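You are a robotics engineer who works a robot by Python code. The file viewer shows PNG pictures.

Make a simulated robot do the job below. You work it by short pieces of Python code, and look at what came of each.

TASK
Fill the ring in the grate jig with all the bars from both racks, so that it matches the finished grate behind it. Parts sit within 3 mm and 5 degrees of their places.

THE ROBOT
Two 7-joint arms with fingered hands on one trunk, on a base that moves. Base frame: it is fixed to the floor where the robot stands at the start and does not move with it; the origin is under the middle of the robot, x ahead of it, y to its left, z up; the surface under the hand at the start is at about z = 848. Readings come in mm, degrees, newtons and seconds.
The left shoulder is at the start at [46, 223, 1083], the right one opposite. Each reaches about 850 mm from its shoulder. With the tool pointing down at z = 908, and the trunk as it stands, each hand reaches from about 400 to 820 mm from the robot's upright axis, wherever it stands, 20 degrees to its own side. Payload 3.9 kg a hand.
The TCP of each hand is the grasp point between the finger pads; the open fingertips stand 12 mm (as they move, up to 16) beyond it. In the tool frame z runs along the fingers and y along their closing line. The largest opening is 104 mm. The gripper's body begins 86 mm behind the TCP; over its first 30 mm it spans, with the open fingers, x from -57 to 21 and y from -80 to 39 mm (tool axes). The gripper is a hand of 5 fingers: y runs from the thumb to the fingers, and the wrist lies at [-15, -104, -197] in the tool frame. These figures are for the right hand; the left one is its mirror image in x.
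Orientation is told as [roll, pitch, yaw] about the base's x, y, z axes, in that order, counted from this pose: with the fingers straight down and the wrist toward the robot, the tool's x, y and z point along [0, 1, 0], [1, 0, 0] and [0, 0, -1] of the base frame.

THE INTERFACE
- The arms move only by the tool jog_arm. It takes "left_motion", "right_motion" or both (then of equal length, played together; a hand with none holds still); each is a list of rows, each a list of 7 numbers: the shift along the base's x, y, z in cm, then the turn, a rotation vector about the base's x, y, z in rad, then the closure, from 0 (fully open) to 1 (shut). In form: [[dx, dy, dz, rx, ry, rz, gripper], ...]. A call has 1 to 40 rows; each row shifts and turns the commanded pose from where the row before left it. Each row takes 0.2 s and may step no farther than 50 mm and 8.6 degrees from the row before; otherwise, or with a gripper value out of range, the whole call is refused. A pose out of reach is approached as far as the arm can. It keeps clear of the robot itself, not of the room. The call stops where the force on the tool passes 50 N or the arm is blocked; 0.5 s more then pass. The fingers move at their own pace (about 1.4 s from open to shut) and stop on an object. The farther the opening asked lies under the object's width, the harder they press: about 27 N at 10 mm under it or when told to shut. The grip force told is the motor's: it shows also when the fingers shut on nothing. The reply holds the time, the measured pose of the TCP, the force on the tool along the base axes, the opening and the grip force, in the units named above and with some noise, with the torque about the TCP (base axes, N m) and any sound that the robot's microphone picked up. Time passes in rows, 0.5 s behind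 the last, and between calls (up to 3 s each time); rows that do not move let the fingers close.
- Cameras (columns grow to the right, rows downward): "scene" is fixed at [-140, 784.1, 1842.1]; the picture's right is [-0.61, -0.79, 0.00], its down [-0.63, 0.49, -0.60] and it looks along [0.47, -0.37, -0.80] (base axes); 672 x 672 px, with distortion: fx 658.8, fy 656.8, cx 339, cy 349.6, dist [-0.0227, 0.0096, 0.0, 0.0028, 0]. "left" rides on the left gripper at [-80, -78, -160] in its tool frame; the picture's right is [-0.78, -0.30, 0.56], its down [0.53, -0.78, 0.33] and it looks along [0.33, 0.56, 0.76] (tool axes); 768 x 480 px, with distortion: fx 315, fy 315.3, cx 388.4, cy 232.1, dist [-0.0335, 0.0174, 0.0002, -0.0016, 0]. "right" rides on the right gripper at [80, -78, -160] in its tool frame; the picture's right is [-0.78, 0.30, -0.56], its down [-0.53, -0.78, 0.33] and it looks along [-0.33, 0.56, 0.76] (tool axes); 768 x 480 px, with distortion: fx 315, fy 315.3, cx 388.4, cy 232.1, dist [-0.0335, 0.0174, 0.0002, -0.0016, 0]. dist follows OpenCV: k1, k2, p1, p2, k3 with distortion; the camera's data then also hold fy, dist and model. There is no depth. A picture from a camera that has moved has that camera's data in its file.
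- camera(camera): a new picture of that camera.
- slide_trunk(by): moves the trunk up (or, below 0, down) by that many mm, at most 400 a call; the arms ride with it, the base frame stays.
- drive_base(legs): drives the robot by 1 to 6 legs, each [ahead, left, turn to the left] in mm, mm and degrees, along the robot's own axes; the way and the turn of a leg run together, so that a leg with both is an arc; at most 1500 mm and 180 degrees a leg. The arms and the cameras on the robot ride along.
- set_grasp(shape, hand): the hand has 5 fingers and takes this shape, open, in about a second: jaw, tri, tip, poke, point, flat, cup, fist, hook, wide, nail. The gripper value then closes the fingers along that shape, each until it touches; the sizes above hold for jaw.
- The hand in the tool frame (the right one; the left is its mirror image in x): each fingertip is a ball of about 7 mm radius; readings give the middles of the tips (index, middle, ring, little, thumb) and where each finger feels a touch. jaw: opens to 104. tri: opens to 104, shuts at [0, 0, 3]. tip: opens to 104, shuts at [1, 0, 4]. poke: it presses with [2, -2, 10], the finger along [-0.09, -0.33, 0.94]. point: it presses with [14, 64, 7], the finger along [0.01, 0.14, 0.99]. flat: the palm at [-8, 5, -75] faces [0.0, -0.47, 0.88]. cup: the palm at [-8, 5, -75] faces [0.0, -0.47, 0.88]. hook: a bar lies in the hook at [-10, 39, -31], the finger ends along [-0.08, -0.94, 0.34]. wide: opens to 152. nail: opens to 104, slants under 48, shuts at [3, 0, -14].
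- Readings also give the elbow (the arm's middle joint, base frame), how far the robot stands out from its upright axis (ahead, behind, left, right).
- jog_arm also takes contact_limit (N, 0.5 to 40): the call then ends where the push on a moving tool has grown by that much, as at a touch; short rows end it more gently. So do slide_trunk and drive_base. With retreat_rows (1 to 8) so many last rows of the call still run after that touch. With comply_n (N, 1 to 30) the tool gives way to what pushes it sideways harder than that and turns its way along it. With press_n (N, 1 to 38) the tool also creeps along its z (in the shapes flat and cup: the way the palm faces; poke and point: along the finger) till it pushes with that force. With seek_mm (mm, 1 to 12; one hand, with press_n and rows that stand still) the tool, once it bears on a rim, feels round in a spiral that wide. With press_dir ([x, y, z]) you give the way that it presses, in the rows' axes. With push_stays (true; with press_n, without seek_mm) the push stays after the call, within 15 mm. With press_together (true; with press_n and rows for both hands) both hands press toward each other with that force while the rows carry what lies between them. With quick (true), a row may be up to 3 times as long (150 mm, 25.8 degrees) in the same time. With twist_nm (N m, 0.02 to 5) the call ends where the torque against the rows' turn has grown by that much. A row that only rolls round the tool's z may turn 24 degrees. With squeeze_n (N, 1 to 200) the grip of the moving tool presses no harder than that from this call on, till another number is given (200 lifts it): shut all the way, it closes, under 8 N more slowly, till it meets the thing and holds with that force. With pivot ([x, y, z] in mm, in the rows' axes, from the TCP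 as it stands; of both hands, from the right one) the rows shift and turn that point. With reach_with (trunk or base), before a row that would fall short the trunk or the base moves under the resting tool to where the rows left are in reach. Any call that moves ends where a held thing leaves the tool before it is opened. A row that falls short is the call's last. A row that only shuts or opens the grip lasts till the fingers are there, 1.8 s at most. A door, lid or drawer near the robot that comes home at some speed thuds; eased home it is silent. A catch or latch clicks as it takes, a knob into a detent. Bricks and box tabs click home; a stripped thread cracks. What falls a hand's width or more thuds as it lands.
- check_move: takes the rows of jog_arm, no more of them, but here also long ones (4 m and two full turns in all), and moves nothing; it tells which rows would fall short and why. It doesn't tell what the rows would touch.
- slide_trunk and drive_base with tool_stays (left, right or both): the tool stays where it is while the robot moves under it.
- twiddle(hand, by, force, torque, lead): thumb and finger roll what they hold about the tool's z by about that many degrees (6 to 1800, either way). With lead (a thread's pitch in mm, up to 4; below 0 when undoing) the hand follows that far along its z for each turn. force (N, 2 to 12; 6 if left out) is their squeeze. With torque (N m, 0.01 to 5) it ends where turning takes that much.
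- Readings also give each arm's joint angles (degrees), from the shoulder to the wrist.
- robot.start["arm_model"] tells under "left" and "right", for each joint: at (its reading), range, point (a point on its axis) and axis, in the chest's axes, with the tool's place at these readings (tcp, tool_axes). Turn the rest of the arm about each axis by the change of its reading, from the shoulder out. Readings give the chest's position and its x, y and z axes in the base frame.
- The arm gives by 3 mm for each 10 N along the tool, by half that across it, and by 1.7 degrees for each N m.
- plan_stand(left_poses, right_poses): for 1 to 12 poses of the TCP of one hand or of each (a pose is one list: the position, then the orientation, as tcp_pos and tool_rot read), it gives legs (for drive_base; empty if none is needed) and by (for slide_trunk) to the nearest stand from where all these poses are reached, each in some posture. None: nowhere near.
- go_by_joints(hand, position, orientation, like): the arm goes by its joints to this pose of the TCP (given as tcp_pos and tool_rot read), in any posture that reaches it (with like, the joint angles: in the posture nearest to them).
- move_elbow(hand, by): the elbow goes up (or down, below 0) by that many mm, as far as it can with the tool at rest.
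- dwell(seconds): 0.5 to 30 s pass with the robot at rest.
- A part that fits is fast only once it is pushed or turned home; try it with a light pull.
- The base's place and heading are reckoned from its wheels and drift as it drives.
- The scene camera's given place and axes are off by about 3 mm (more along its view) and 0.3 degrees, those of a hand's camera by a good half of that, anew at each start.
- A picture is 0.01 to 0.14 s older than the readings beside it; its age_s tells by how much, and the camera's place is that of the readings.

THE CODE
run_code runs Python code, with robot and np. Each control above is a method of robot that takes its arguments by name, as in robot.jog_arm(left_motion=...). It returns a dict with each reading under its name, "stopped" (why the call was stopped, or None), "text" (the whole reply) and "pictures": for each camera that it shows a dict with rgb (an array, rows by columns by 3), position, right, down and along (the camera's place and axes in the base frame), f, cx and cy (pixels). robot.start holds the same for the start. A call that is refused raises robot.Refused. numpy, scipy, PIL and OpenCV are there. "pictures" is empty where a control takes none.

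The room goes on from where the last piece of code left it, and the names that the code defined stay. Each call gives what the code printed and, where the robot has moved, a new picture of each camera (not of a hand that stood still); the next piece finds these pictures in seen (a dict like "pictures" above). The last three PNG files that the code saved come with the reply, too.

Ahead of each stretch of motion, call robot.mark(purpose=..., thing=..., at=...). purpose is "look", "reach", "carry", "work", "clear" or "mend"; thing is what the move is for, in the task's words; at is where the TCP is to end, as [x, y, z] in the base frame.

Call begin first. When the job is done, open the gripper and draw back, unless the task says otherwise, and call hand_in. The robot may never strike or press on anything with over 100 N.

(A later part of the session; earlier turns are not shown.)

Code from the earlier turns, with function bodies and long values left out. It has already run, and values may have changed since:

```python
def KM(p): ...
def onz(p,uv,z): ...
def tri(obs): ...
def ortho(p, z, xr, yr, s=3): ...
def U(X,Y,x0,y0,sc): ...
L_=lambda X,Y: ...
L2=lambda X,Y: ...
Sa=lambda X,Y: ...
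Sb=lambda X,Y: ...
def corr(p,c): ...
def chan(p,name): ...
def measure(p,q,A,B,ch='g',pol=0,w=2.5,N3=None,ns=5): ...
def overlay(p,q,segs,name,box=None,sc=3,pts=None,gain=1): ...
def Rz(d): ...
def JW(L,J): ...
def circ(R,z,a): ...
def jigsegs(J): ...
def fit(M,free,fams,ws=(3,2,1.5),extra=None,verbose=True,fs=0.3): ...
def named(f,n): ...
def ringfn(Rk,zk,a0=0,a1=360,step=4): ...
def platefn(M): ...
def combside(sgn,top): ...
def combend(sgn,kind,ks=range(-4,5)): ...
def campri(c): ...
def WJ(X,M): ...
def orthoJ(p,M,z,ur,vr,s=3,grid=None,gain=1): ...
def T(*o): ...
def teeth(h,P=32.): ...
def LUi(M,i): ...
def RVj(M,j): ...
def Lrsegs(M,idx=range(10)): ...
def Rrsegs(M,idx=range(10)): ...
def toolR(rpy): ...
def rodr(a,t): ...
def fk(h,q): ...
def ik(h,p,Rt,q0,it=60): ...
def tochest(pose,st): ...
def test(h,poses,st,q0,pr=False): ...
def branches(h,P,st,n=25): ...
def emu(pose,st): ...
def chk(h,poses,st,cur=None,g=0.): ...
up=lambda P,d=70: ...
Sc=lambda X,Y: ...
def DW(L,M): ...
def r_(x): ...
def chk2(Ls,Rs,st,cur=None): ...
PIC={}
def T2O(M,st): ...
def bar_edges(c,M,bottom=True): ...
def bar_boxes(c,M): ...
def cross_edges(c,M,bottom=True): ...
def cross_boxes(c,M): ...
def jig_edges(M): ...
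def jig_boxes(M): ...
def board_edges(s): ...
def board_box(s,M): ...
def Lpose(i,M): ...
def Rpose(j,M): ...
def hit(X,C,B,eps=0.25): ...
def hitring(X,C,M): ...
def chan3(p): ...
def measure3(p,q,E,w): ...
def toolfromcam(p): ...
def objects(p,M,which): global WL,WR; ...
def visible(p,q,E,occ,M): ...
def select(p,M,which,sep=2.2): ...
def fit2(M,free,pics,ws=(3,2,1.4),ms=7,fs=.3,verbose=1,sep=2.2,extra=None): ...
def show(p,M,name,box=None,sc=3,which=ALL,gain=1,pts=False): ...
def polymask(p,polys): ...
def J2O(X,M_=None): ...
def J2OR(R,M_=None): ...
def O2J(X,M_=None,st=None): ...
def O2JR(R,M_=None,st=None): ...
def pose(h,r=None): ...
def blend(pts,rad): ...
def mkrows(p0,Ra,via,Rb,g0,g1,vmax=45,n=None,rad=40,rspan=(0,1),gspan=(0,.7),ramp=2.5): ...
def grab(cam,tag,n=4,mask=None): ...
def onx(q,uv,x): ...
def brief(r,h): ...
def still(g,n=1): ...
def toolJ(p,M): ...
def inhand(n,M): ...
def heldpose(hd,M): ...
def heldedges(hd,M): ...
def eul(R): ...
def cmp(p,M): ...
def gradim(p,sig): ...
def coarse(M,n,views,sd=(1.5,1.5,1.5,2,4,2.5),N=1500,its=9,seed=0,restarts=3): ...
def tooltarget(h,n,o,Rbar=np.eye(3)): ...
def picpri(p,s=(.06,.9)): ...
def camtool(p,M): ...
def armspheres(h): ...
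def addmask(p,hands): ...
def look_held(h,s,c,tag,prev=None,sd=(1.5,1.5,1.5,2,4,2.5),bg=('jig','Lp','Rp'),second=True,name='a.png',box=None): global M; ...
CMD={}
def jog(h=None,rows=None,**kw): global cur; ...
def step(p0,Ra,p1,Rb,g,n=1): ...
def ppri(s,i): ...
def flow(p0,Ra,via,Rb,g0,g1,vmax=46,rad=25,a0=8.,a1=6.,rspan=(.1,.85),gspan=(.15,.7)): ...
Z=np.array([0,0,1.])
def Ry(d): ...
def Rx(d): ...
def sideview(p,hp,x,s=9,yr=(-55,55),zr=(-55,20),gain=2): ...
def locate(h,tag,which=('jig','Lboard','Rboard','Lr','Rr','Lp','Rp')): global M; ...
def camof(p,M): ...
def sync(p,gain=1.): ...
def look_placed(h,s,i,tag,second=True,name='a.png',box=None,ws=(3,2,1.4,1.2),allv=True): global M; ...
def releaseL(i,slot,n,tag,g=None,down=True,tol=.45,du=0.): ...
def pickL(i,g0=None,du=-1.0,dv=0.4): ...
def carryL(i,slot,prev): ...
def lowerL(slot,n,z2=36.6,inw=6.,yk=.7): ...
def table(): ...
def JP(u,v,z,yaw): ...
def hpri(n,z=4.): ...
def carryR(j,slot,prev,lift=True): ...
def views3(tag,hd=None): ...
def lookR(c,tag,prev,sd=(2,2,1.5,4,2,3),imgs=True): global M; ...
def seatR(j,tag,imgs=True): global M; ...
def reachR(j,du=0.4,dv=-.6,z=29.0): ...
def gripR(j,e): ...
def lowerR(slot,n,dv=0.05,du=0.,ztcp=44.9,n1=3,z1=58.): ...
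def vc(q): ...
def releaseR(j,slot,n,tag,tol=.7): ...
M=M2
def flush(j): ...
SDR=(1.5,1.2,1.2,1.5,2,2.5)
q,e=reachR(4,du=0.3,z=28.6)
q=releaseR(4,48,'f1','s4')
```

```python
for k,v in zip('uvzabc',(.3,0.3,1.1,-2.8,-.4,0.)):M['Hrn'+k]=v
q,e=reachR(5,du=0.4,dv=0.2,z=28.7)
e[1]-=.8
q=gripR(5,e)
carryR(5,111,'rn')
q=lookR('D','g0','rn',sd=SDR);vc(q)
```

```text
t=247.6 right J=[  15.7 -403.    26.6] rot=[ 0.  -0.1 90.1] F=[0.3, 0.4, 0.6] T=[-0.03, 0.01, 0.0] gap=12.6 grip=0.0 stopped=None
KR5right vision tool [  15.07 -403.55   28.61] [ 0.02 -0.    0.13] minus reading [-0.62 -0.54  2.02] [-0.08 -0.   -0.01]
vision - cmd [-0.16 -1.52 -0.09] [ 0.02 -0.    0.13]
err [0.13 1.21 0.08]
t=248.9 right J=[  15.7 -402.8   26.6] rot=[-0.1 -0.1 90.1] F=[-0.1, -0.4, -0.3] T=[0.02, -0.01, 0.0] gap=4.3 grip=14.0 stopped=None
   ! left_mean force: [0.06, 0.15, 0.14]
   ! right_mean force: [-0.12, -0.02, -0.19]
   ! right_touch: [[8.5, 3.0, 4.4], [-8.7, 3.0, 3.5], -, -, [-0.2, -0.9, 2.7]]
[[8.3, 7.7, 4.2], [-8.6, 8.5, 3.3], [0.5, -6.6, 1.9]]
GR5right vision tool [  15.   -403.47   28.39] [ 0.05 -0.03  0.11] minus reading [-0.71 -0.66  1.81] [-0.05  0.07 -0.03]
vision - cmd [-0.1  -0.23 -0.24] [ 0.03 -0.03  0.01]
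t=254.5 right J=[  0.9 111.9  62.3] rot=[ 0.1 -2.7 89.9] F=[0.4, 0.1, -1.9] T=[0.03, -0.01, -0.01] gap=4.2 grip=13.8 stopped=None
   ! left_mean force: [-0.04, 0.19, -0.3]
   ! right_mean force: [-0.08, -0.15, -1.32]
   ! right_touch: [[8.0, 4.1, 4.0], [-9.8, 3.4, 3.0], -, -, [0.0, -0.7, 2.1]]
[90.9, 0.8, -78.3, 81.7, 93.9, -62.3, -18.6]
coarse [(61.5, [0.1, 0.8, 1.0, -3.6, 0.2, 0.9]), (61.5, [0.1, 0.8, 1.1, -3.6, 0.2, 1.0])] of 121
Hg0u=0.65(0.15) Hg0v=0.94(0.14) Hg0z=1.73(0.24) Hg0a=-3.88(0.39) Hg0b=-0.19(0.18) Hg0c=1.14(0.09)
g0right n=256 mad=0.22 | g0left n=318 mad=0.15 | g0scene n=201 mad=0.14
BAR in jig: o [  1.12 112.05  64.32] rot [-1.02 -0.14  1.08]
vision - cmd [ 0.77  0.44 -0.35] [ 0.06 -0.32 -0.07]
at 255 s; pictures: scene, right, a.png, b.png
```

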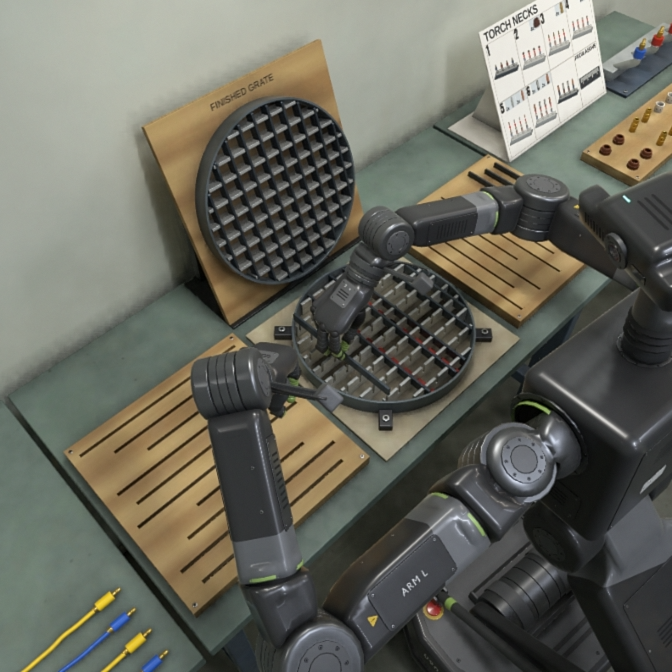

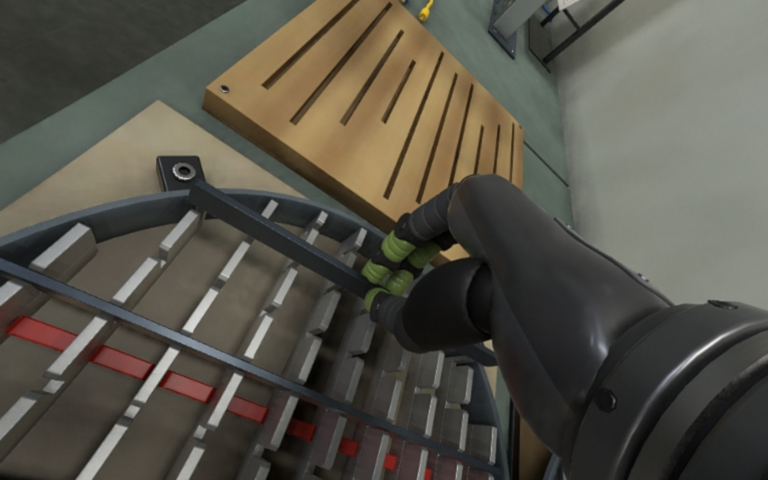

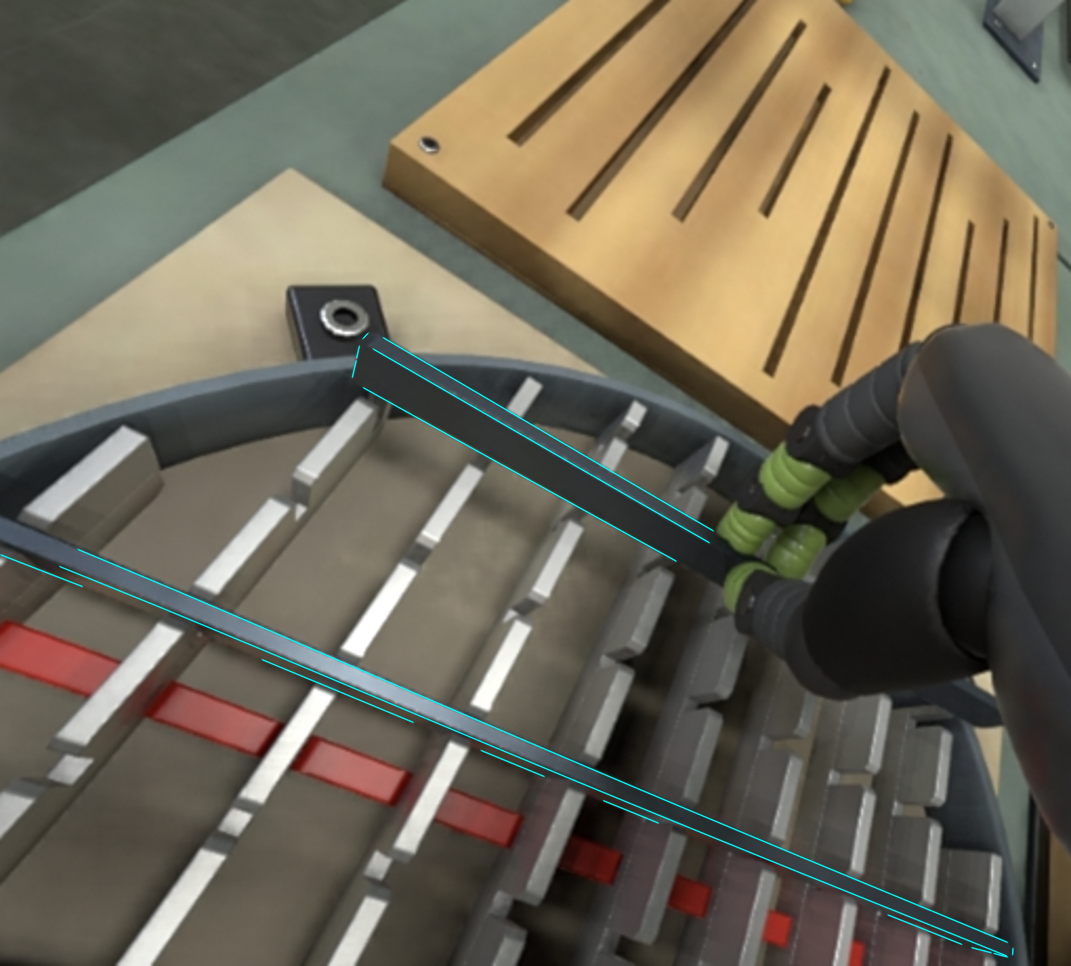

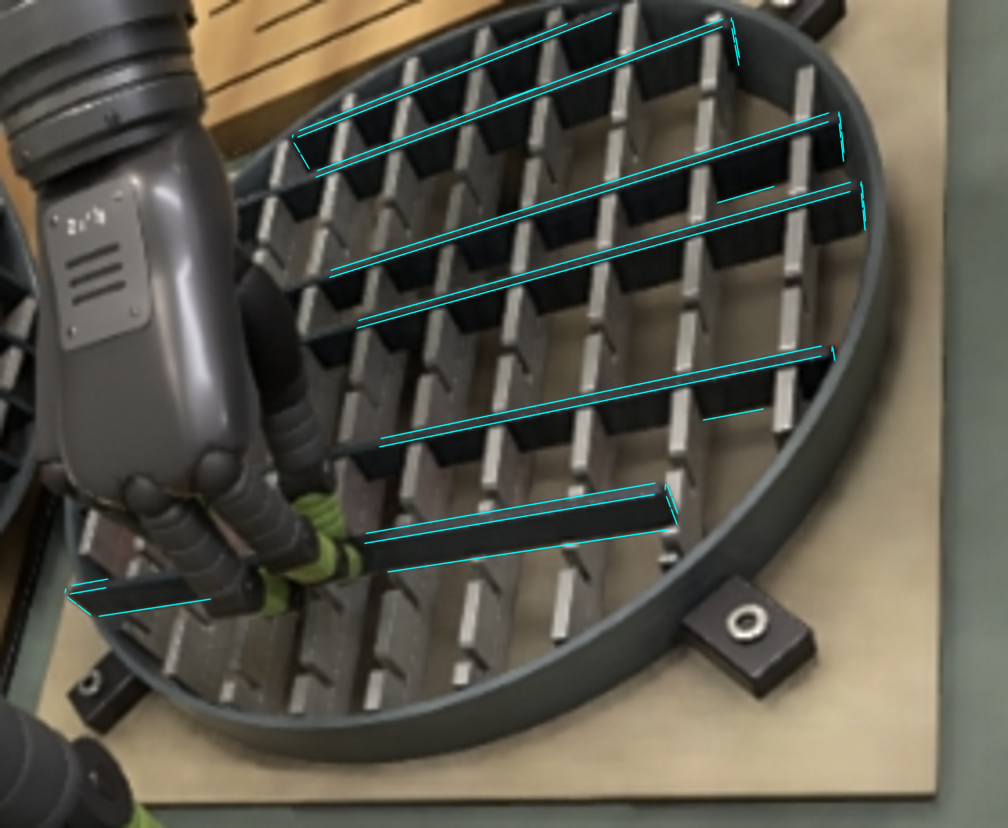

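```python
sync(q,.7)
r=lowerR(112,'g0',n1=4,du=-.2)
q=lookR('D','g1','g0',sd=(1,1,1,1.2,1.2,1.2));vc(q)
```

```text
vision - cmd [ 0.77  0.44 -0.35] [ 0.06 -0.32 -0.07]
t=256.7 right J=[ -0.8 110.9  46. ] rot=[ 0.4 -4.  88.9] F=[-0.4, 0.1, 0.4] T=[0.0, 0.02, 0.02] gap=4.2 grip=14.8 stopped=None
   ! left_mean force: [-0.19, -0.06, -0.12]
   ! right_mean force: [-0.45, -0.03, -0.68]
   ! right_touch: [[9.4, 4.1, 5.1], [-10.0, 3.1, 3.1], -, -, [0.2, -0.5, 1.8]]
coarse [(45.4, [0.7, 1.3, 1.1, -3.8, -0.5, 1.3]), (45.4, [0.7, 1.4, 1.0, -3.9, -0.5, 1.3])] of 91
Hg1u=1.15(0.21) Hg1v=0.95(0.15) Hg1z=1.54(0.28) Hg1a=-3.34(0.43) Hg1b=-0.18(0.22) Hg1c=1.17(0.11)
g1right n=238 mad=0.25 | g1left n=311 mad=0.16 | g1scene n=197 mad=0.14
BAR in jig: o [ -0.21 112.16  46.94] rot [0.59 0.2  0.09]
vision - cmd [-0.51  0.1   0.45] [0.04 0.19 0.06]
at 257 s; pictures: scene, right, a.png, b.png
```

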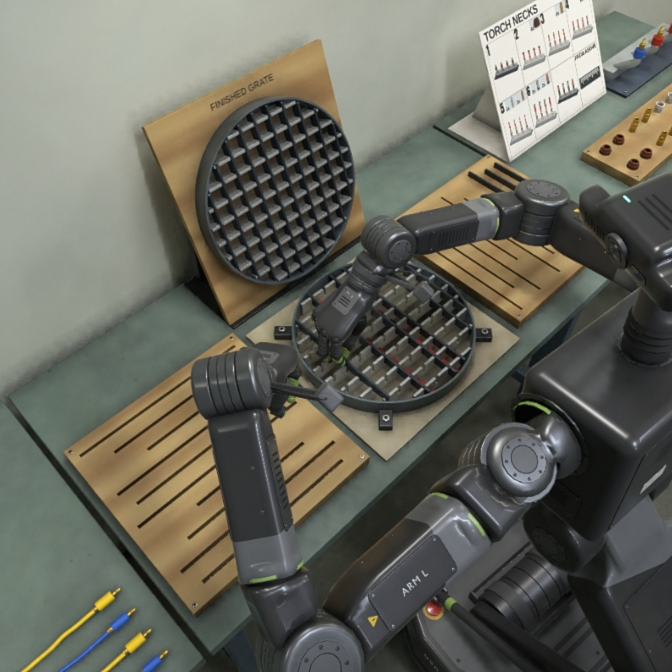

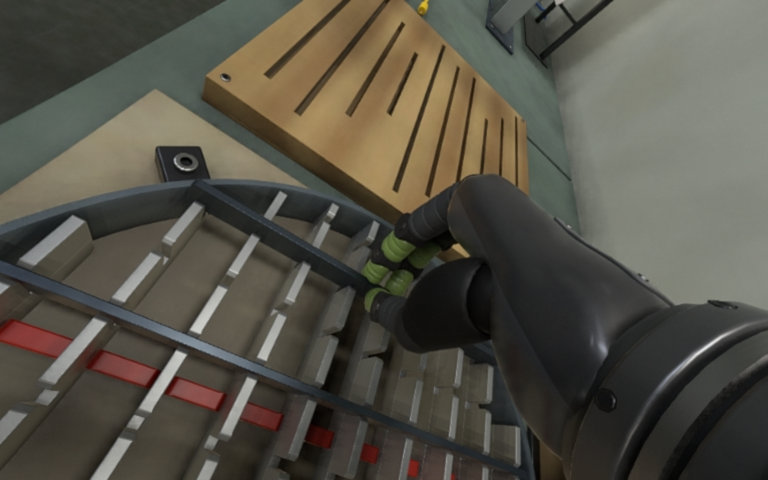

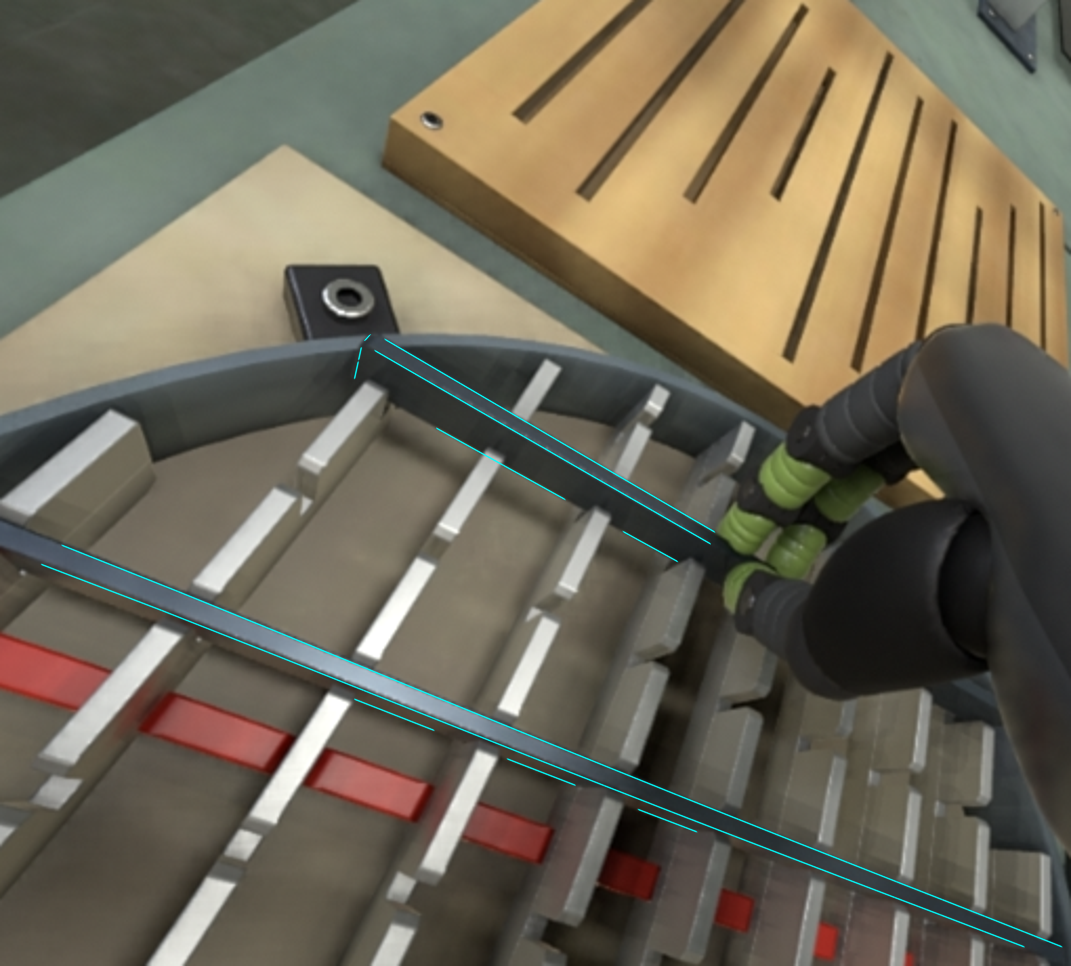

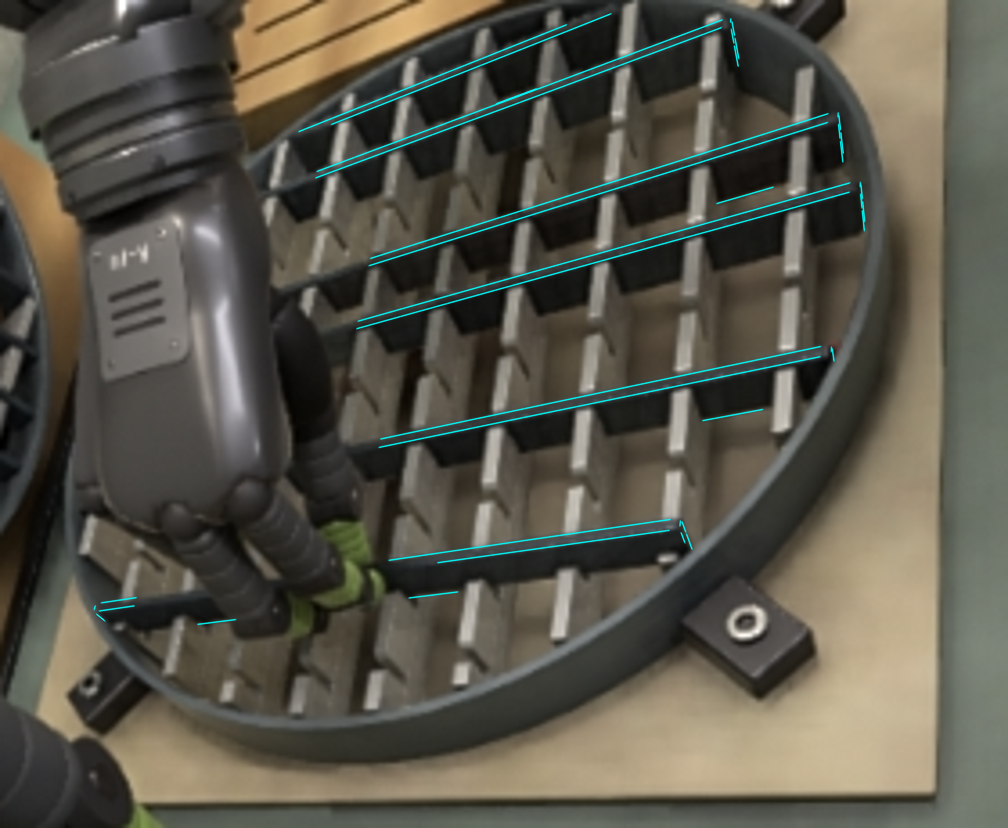

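```python
q=releaseR(5,112,'g1','s5')
```

```text
trim [ 0.19  0.   -0.65]
t=257.8 right J=[ -0.8 110.9  45.8] rot=[ 0.4 -3.9 88.9] F=[0.0, -0.3, 0.1] T=[0.02, 0.0, -0.04] gap=9.9 grip=0.0 stopped=None
   ! left_mean force: [0.04, -0.17, -0.07]
   ! right_mean force: [0.13, 0.02, 0.51]
Rp5u=1.14(0.21) Rp5v=0.08(0.23) Rp5z=0.72(0.44) Rp5a=0.59(0.66) Rp5b=-0.20(0.39) Rp5c=-0.02(0.20)
s5right n=244 mad=0.23 | s5left n=305 mad=0.16 | s5scene n=197 mad=0.14
vision - cmd [-0.57  0.07  0.33] [0.01 0.19 0.09]
at 258 s; pictures: scene, right, a.png, b.png
```

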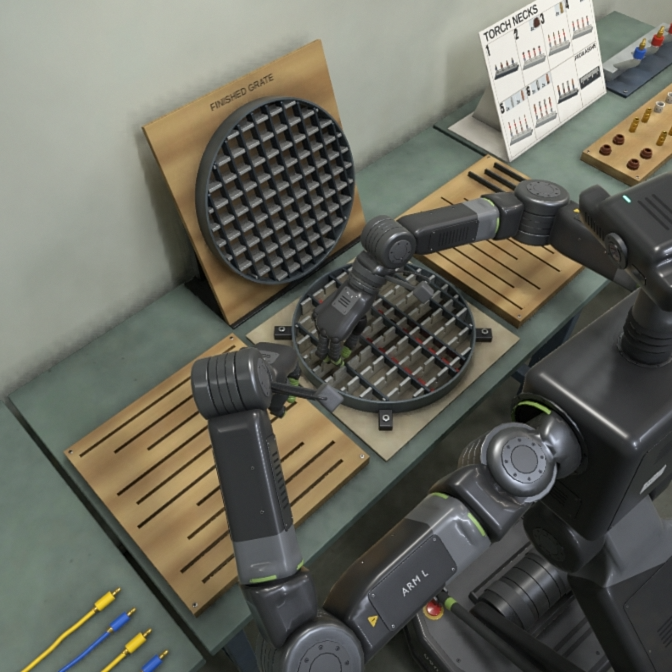

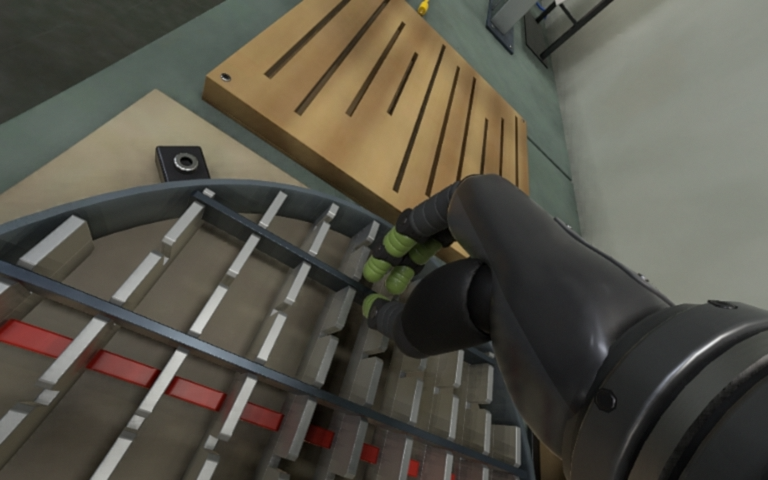

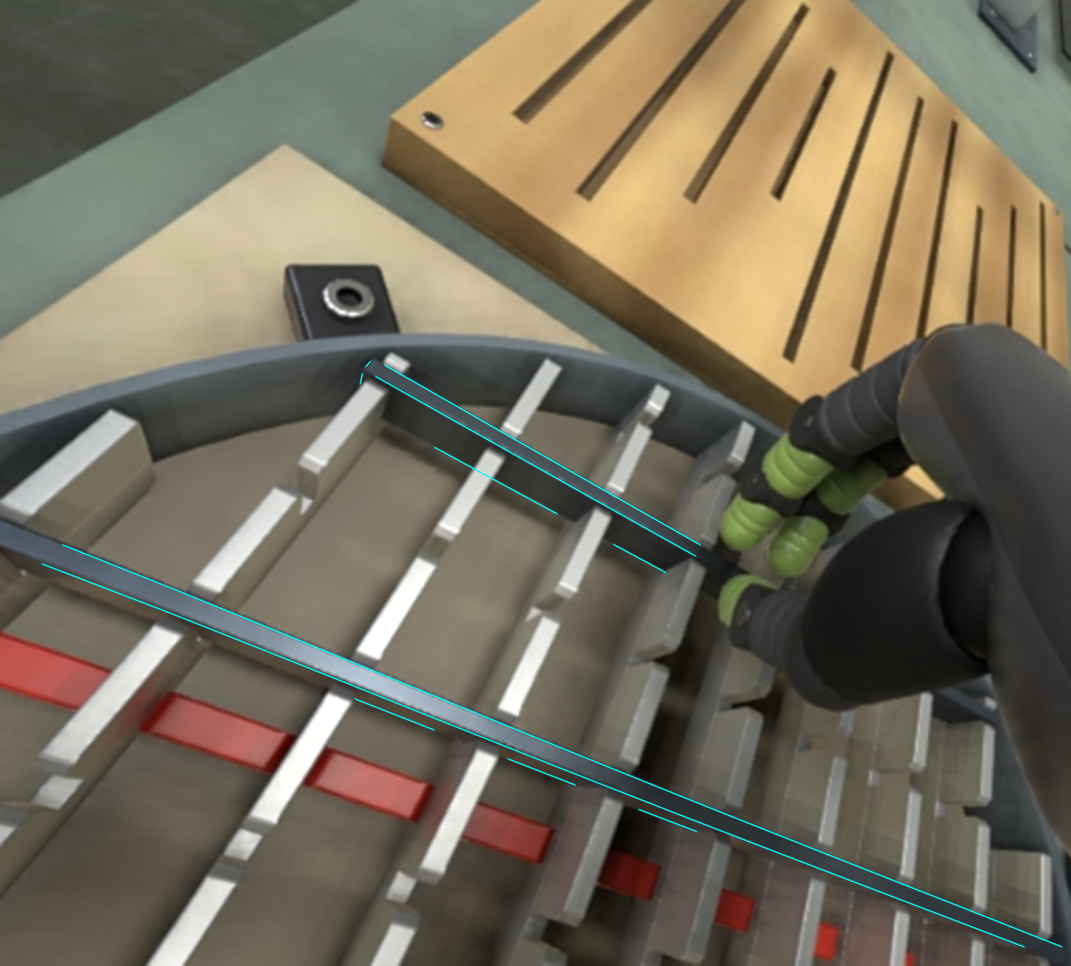

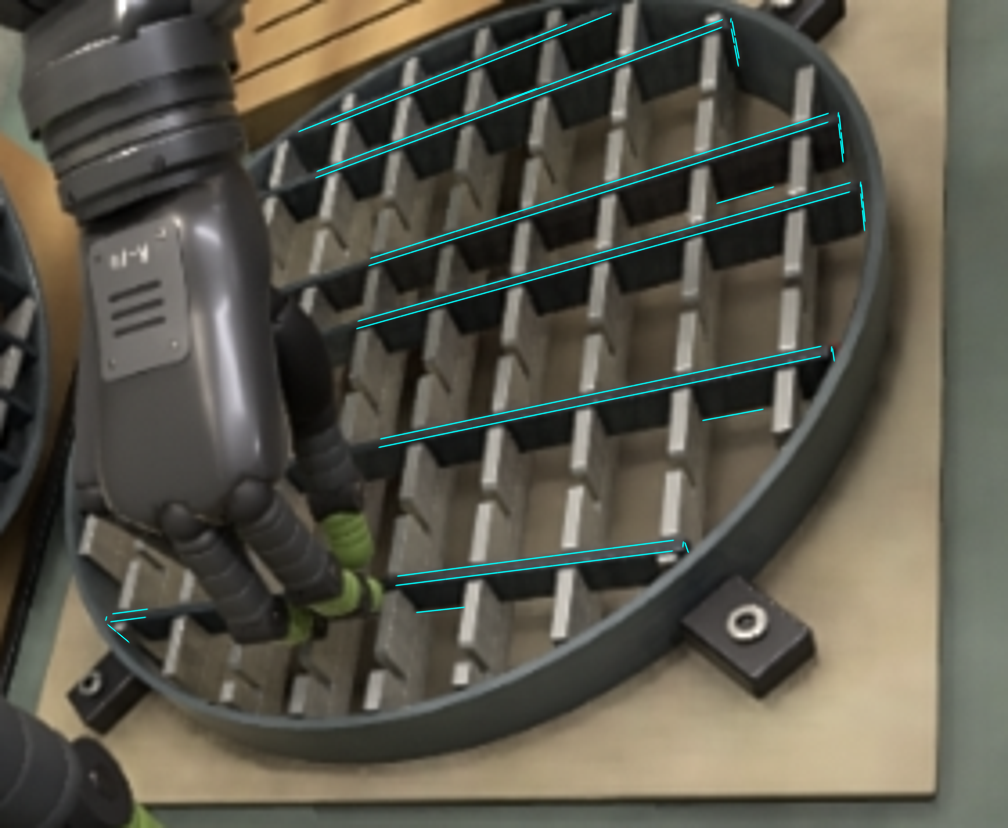

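```python
for k,v in zip('uvzabc',(.3,0.5,1.4,-3.,-.2,0.2)):M['Hrn'+k]=v
q,e=reachR(6,du=0.5,dv=0.4,z=28.7)
e[1]-=1.0
q=gripR(6,e)
carryR(6,143.3,'rn')
q=lookR('E','h0','rn',sd=SDR);vc(q)
```

```text
t=262.8 right J=[  14.8 -435.5   30. ] rot=[-0.2 -0.1 89.6] F=[0.6, -0.7, -1.1] T=[-0.01, -0.03, -0.06] gap=12.4 grip=0.1 stopped=None
KR6right vision tool [  13.64 -436.6    29.84] [ 0.04 -0.28 -0.34] minus reading [-1.14 -1.09 -0.14] [-0.06 -0.07  0.02]
vision - cmd [-1.69 -0.72  1.14] [ 0.04 -0.28 -0.34]
err [ 1.35  0.58 -0.91]
t=264.1 right J=[  15.5 -436.4   28.6] rot=[-0.2 -0.1 89.6] F=[-0.5, -0.2, 1.1] T=[0.0, -0.04, 0.0] gap=0.1 grip=14.7 stopped=None
   ! left_mean force: [0.19, -0.31, 0.18]
   ! right_mean force: [0.01, 0.26, 0.08]
   ! right_touch: [[8.6, 2.7, 4.5], [-7.9, 1.8, 4.1], -, -, [0.4, -2.4, 3.2]]
[[9.2, 7.2, 3.7], [-7.7, 6.7, 3.5], [-0.2, -7.7, 2.7]]
GR6right vision tool [  14.3  -436.1    29.27] [ 0.03 -0.32 -0.35] minus reading [-1.19  0.3   0.69] [-0.07 -0.12  0.02]
vision - cmd [ 0.32  0.36 -0.34] [-0.01 -0.1  -0.08]
t=269.6 right J=[  0.6 143.4  61.3] rot=[ 0.5 -2.9 90.3] F=[-0.5, 0.0, -1.0] T=[-0.03, 0.0, -0.02] gap=0.6 grip=14.4 stopped=None
   ! left_mean force: [-0.21, -0.37, 0.09]
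   ! right_mean force: [0.11, 0.18, -1.24]
   ! right_touch: [[8.4, 2.5, 3.8], [-9.5, 1.2, 3.0], -, -, [-1.5, -2.6, 2.5]]
[96.7, -4.2, -85.6, 75.6, 101.7, -56.2, -20.1]
coarse [(18.0, [1.7, -0.0, 0.3, -2.9, -0.3, -5.4]), (18.0, [1.7, -0.1, 0.2, -2.7, -0.2, -5.4])] of 48
Hh0u=2.06(0.27) Hh0v=-0.98(0.46) Hh0z=-0.45(0.83) Hh0a=-3.88(1.18) Hh0b=0.09(0.85) Hh0c=-6.71(0.50)
h0right n=214 mad=0.25 | h0left n=284 mad=0.16 | h0scene n=200 mad=0.14
BAR in jig: o [  2.11 142.83  61.13] rot [-0.9   0.86 -6.47]
vision - cmd [ 0.36  0.9  -0.92] [0.02 0.39 0.42]
at 270 s; pictures: scene, right, a.png, b.png
```

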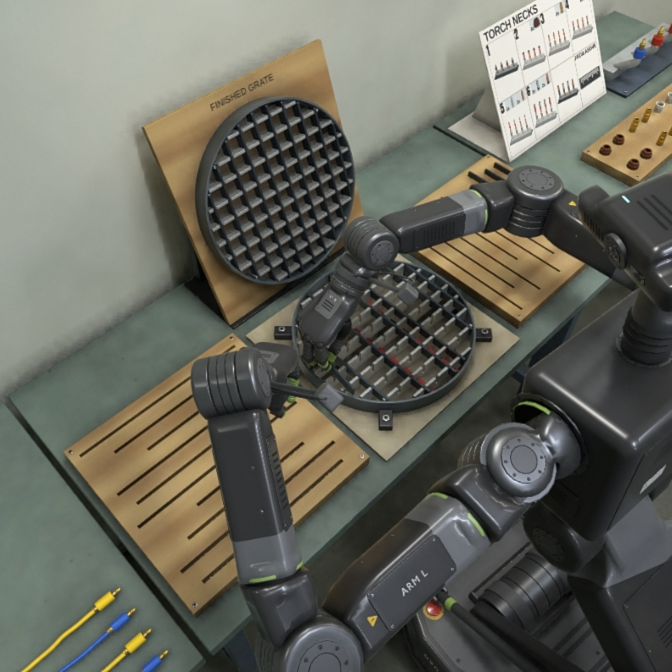

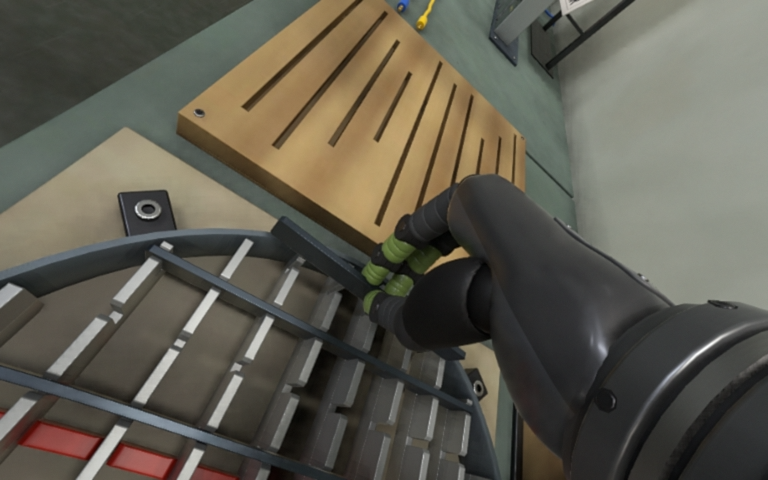

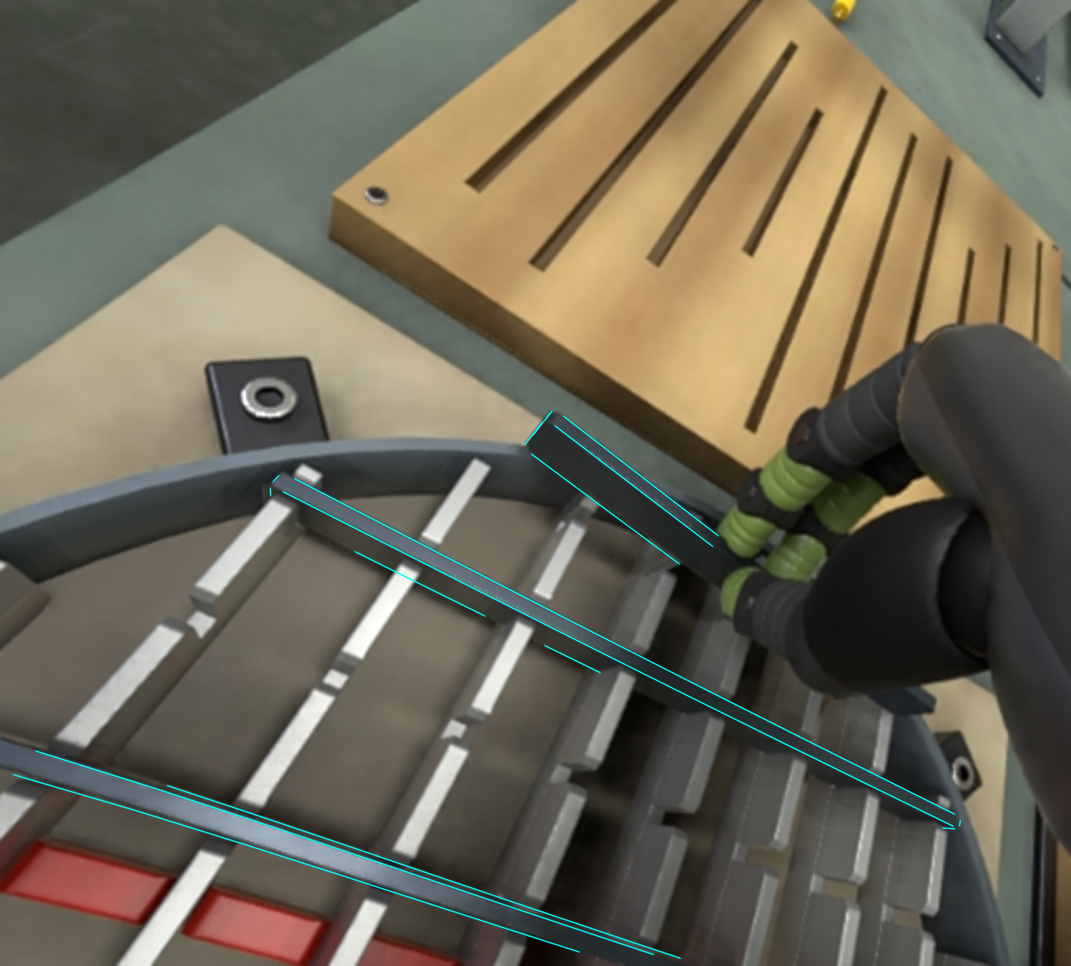

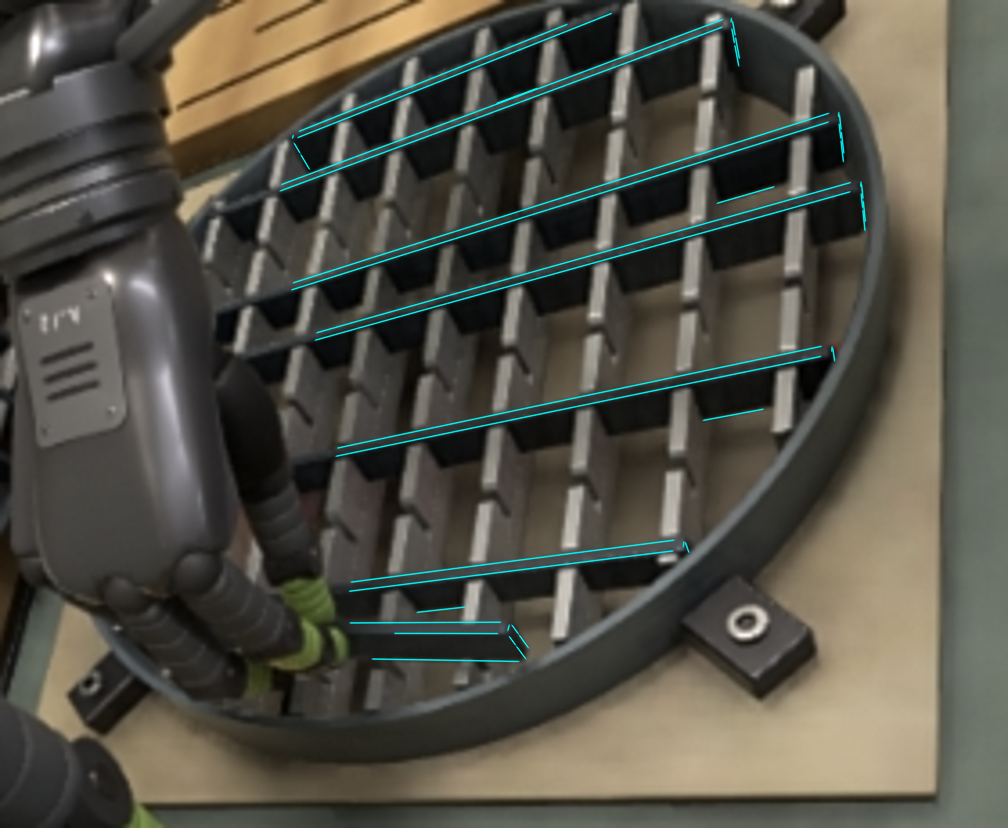

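```python
def showheld(p,name,box,sc,gain=1.6):
    hd=p['held'][0];R_,o=heldpose(hd,M);E=cross_edges(hd['c'],M)@R_.T+o
    overlay(p,camof(p,M),list(JW(E,M)),name,box,sc,gain=gain)
showheld(PIC['h0right'],'a.png',(255,200,485,380),5)
showheld(PIC['h0left'],'b.png',(360,150,510,230),7)
```

```text
at 270 s; pictures: a.png, b.png
```

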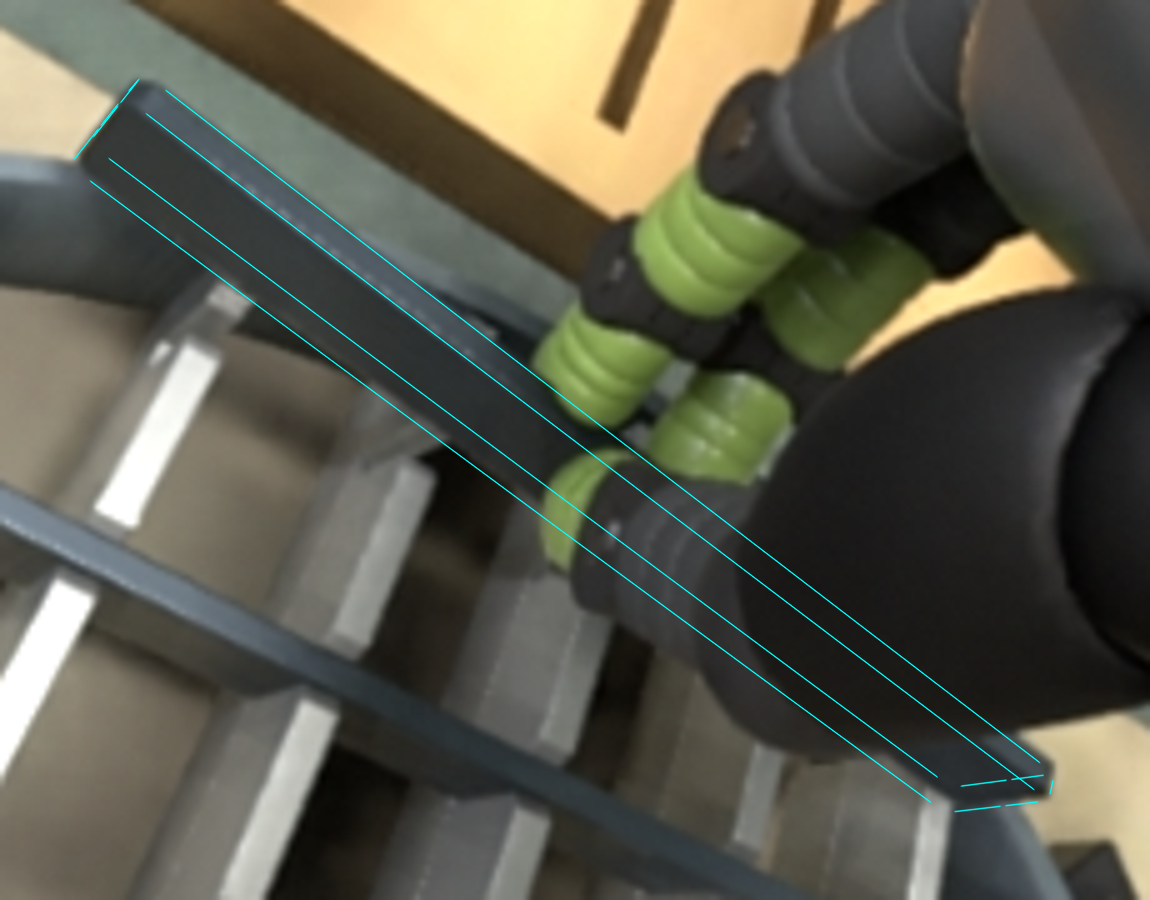

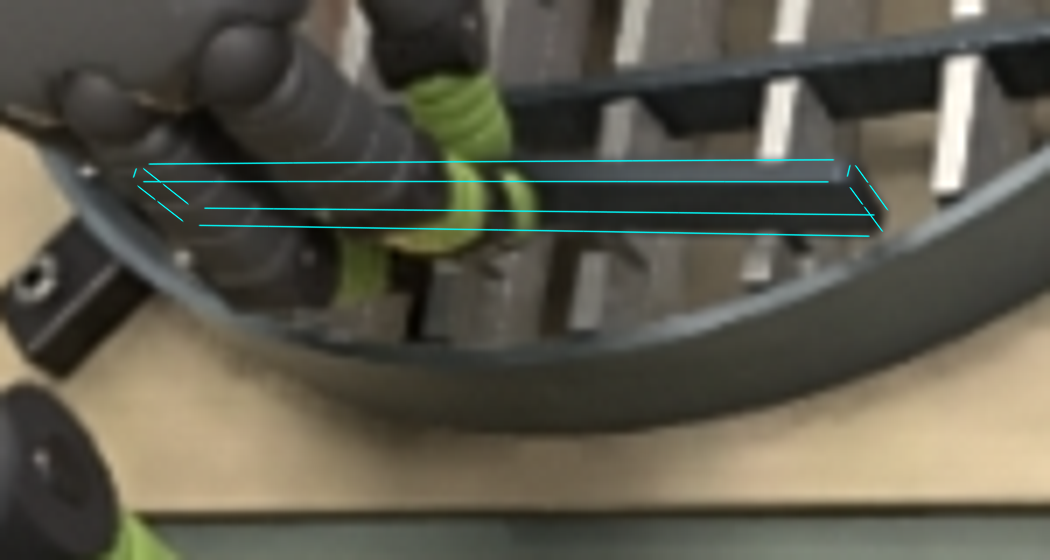

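```python
sync(q,.7)
p,R=CMD['right'];tg,Rg=tooltarget('right','h0',[0,143.9,58.6]);print(O2J(p),O2J(tg))
rows=step(p,R,tg,Rg,1,5)+still(1,2)
print(robot.check_move(right_motion=rows+step(tg,Rg,tg-14*Z,Rg,1,2))['text'])
robot.mark(purpose='carry',thing='cross bar',at=list((tg-14*Z).round()))
r=jog('right',rows)
q=lookR('E','h1','h0',sd=(1,1,1,1.2,1.2,2),imgs=False);vc(q)
showheld(PIC['h1right'],'a.png',(255,200,485,380),5)
showheld(PIC['h1left'],'b.png',(360,150,510,230),7)
```

```text
vision - cmd [ 0.36  0.9  -0.92] [0.02 0.39 0.42]
[-5.64828647e-02  1.43502635e+02  6.19347985e+01] [ -2.15575916 144.59913991  59.1078654 ]
every row is in reach
right fingertips at the last pose, as now bent (base frame): [[385.0, 397.0, 890.0], [403.0, 399.0, 891.0], [420.0, 390.0, 959.0], [432.0, 391.0, 964.0], [397.0, 385.0, 890.0]]
t=271.8 right J=[ -1.9 143.9  57.9] rot=[-0.6 -3.9 96.5] F=[-0.2, 0.4, -1.1] T=[-0.02, -0.02, 0.01] gap=0.3 grip=14.1 stopped=None
   ! left_mean force: [0.01, 0.04, -0.08]
   ! right_mean force: [-0.05, -0.09, -1.19]
   ! right_touch: [[8.0, 2.4, 4.4], [-10.4, 1.0, 3.1], -, -, [-1.8, -2.4, 3.0]]
coarse [(20.6, [1.9, -0.9, -0.3, -3.3, -0.3, -6.1]), (20.6, [1.9, -0.9, -0.2, -3.2, -0.2, -6.1])] of 45
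Hh1u=1.54(0.36) Hh1v=-1.32(0.44) Hh1z=-0.17(0.78) Hh1a=-3.27(1.04) Hh1b=-0.18(0.79) Hh1c=-6.29(0.47)
h1right n=196 mad=0.21 | h1left n=297 mad=0.16 | h1scene n=200 mad=0.14
BAR in jig: o [  0.24 143.77  58.33] rot [ 0.88 -0.45  0.17]
vision - cmd [ 0.71  0.3  -0.53] [ 0.26 -0.2  -0.24]
at 272 s; pictures: scene, right, a.png, b.png
```

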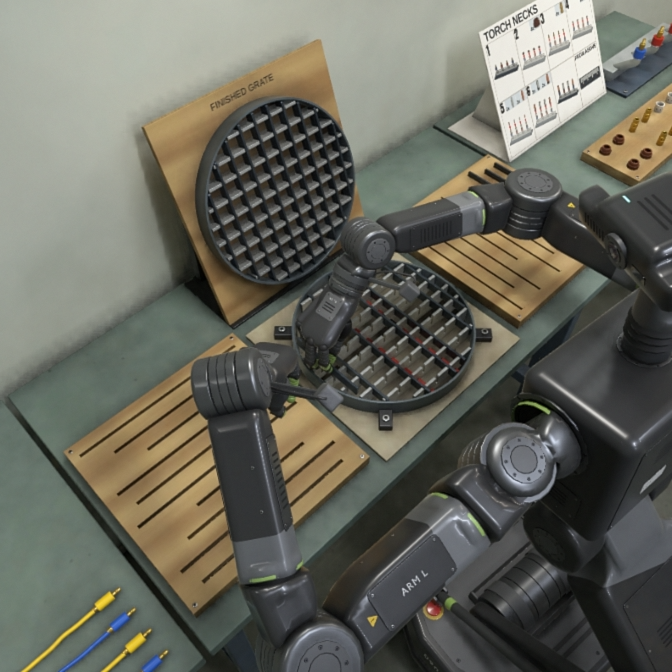

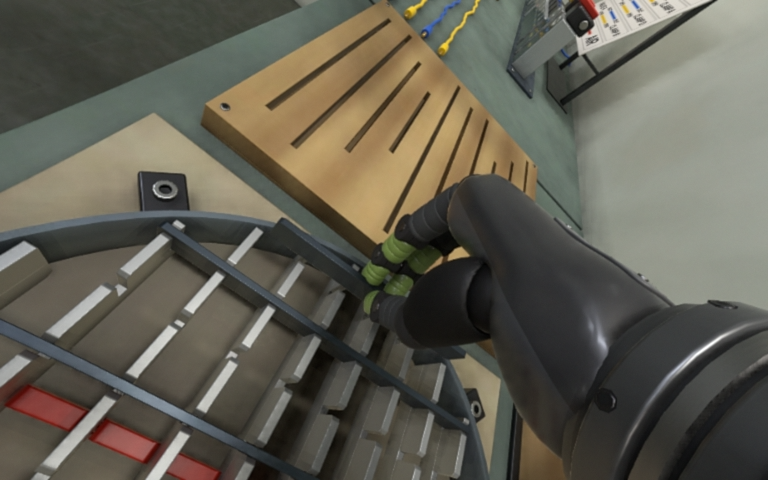

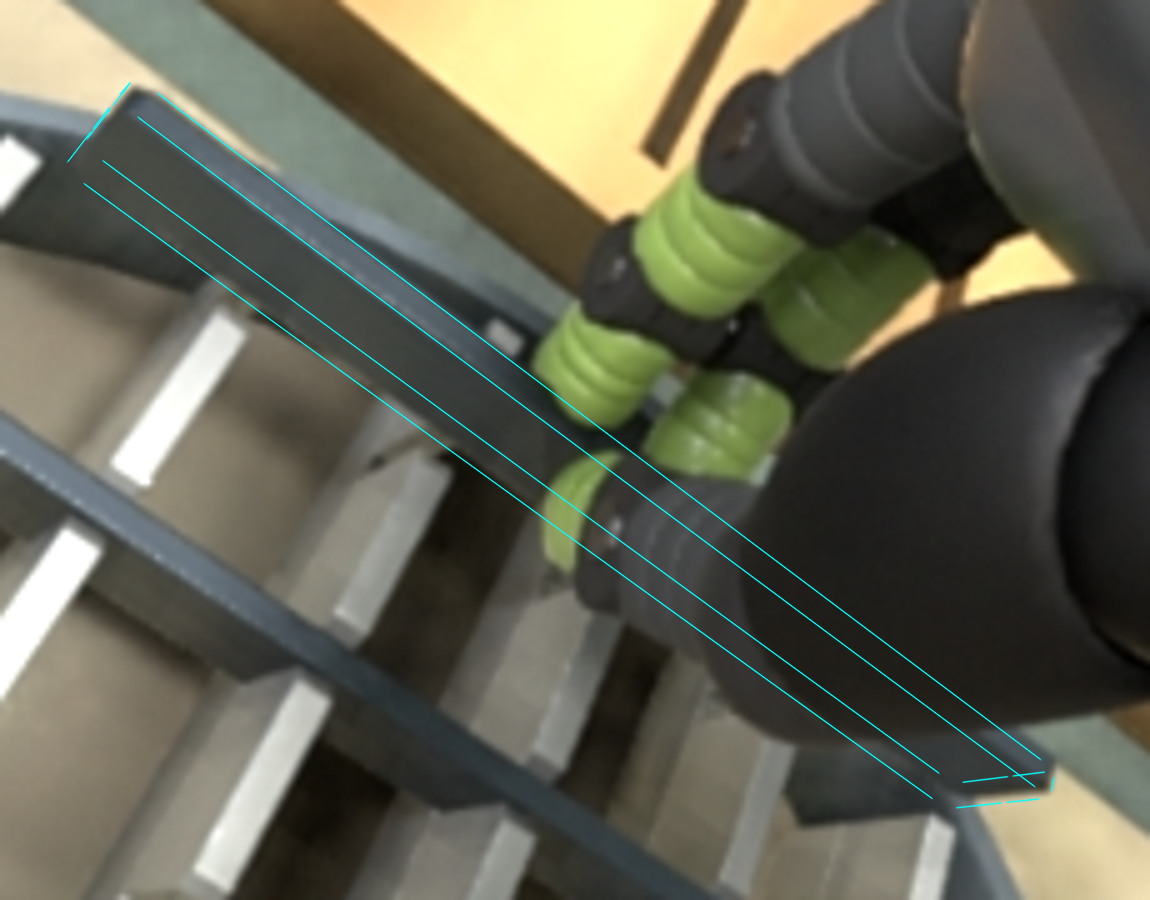

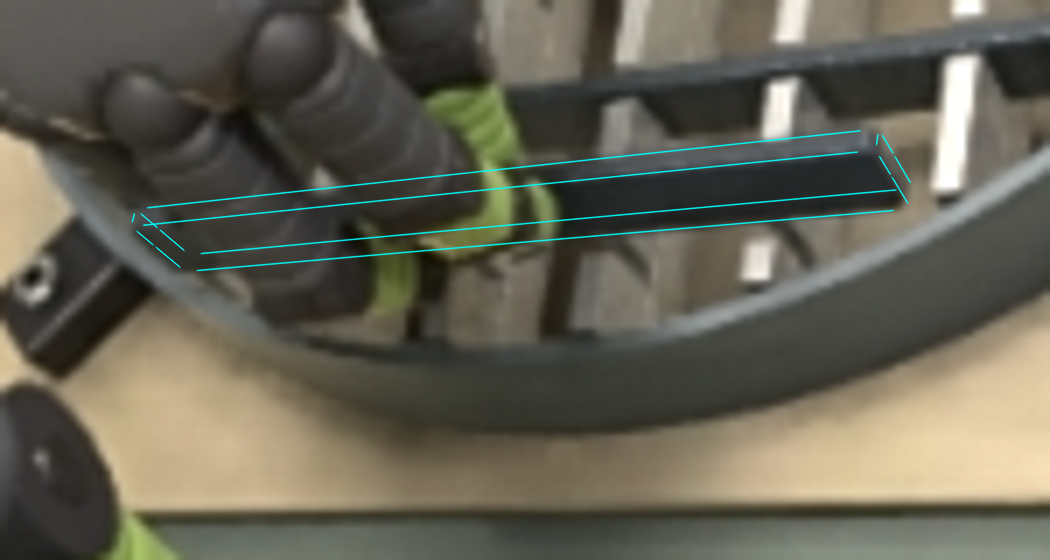

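```python
sync(q,.6)
r=lowerR(144,'h1',n1=1,du=-.3,ztcp=46.0,z1=56.5)
q=lookR('E','h2','h1',sd=(1,1,1,1.2,1.2,2),imgs=False);vc(q)
showheld(PIC['h2right'],'a.png',(255,200,485,380),5)
showheld(PIC['h2left'],'b.png',(360,150,510,230),7)
```

```text
vision - cmd [ 0.71  0.3  -0.53] [ 0.26 -0.2  -0.24]
t=273.3 right J=[ -2.8 144.5  45.5] rot=[ 0.  -2.9 96.4] F=[-0.2, -0.5, -0.8] T=[-0.05, 0.02, 0.01] gap=0.3 grip=14.2 stopped=None
   ! left_mean force: [0.36, -0.44, -0.34]
   ! right_mean force: [-0.06, 0.27, -0.12]
   ! right_touch: [[8.6, 3.8, 3.5], [-10.0, 0.5, 2.8], -, -, [-1.6, -2.8, 3.6]]
coarse [(14.1, [2.3, -1.1, -0.3, -2.9, -0.2, -5.6]), (14.1, [2.3, -1.0, -0.4, -2.9, -0.2, -5.4])] of 36
Hh2u=2.28(0.23) Hh2v=-1.16(0.67) Hh2z=0.13(1.08) Hh2a=-3.09(3.55) Hh2b=-1.26(1.08) Hh2c=-5.77(0.72)
h2right n=108 mad=0.37 | h2left n=145 mad=0.30 | h2scene n=194 mad=0.15
BAR in jig: o [9.0000e-02 1.4556e+02 4.5970e+01] rot [-0.42 -1.21  0.72]
vision - cmd [-0.33  1.28 -0.11] [-0.67 -0.14  0.23]
at 273 s; pictures: scene, right, a.png, b.png
```

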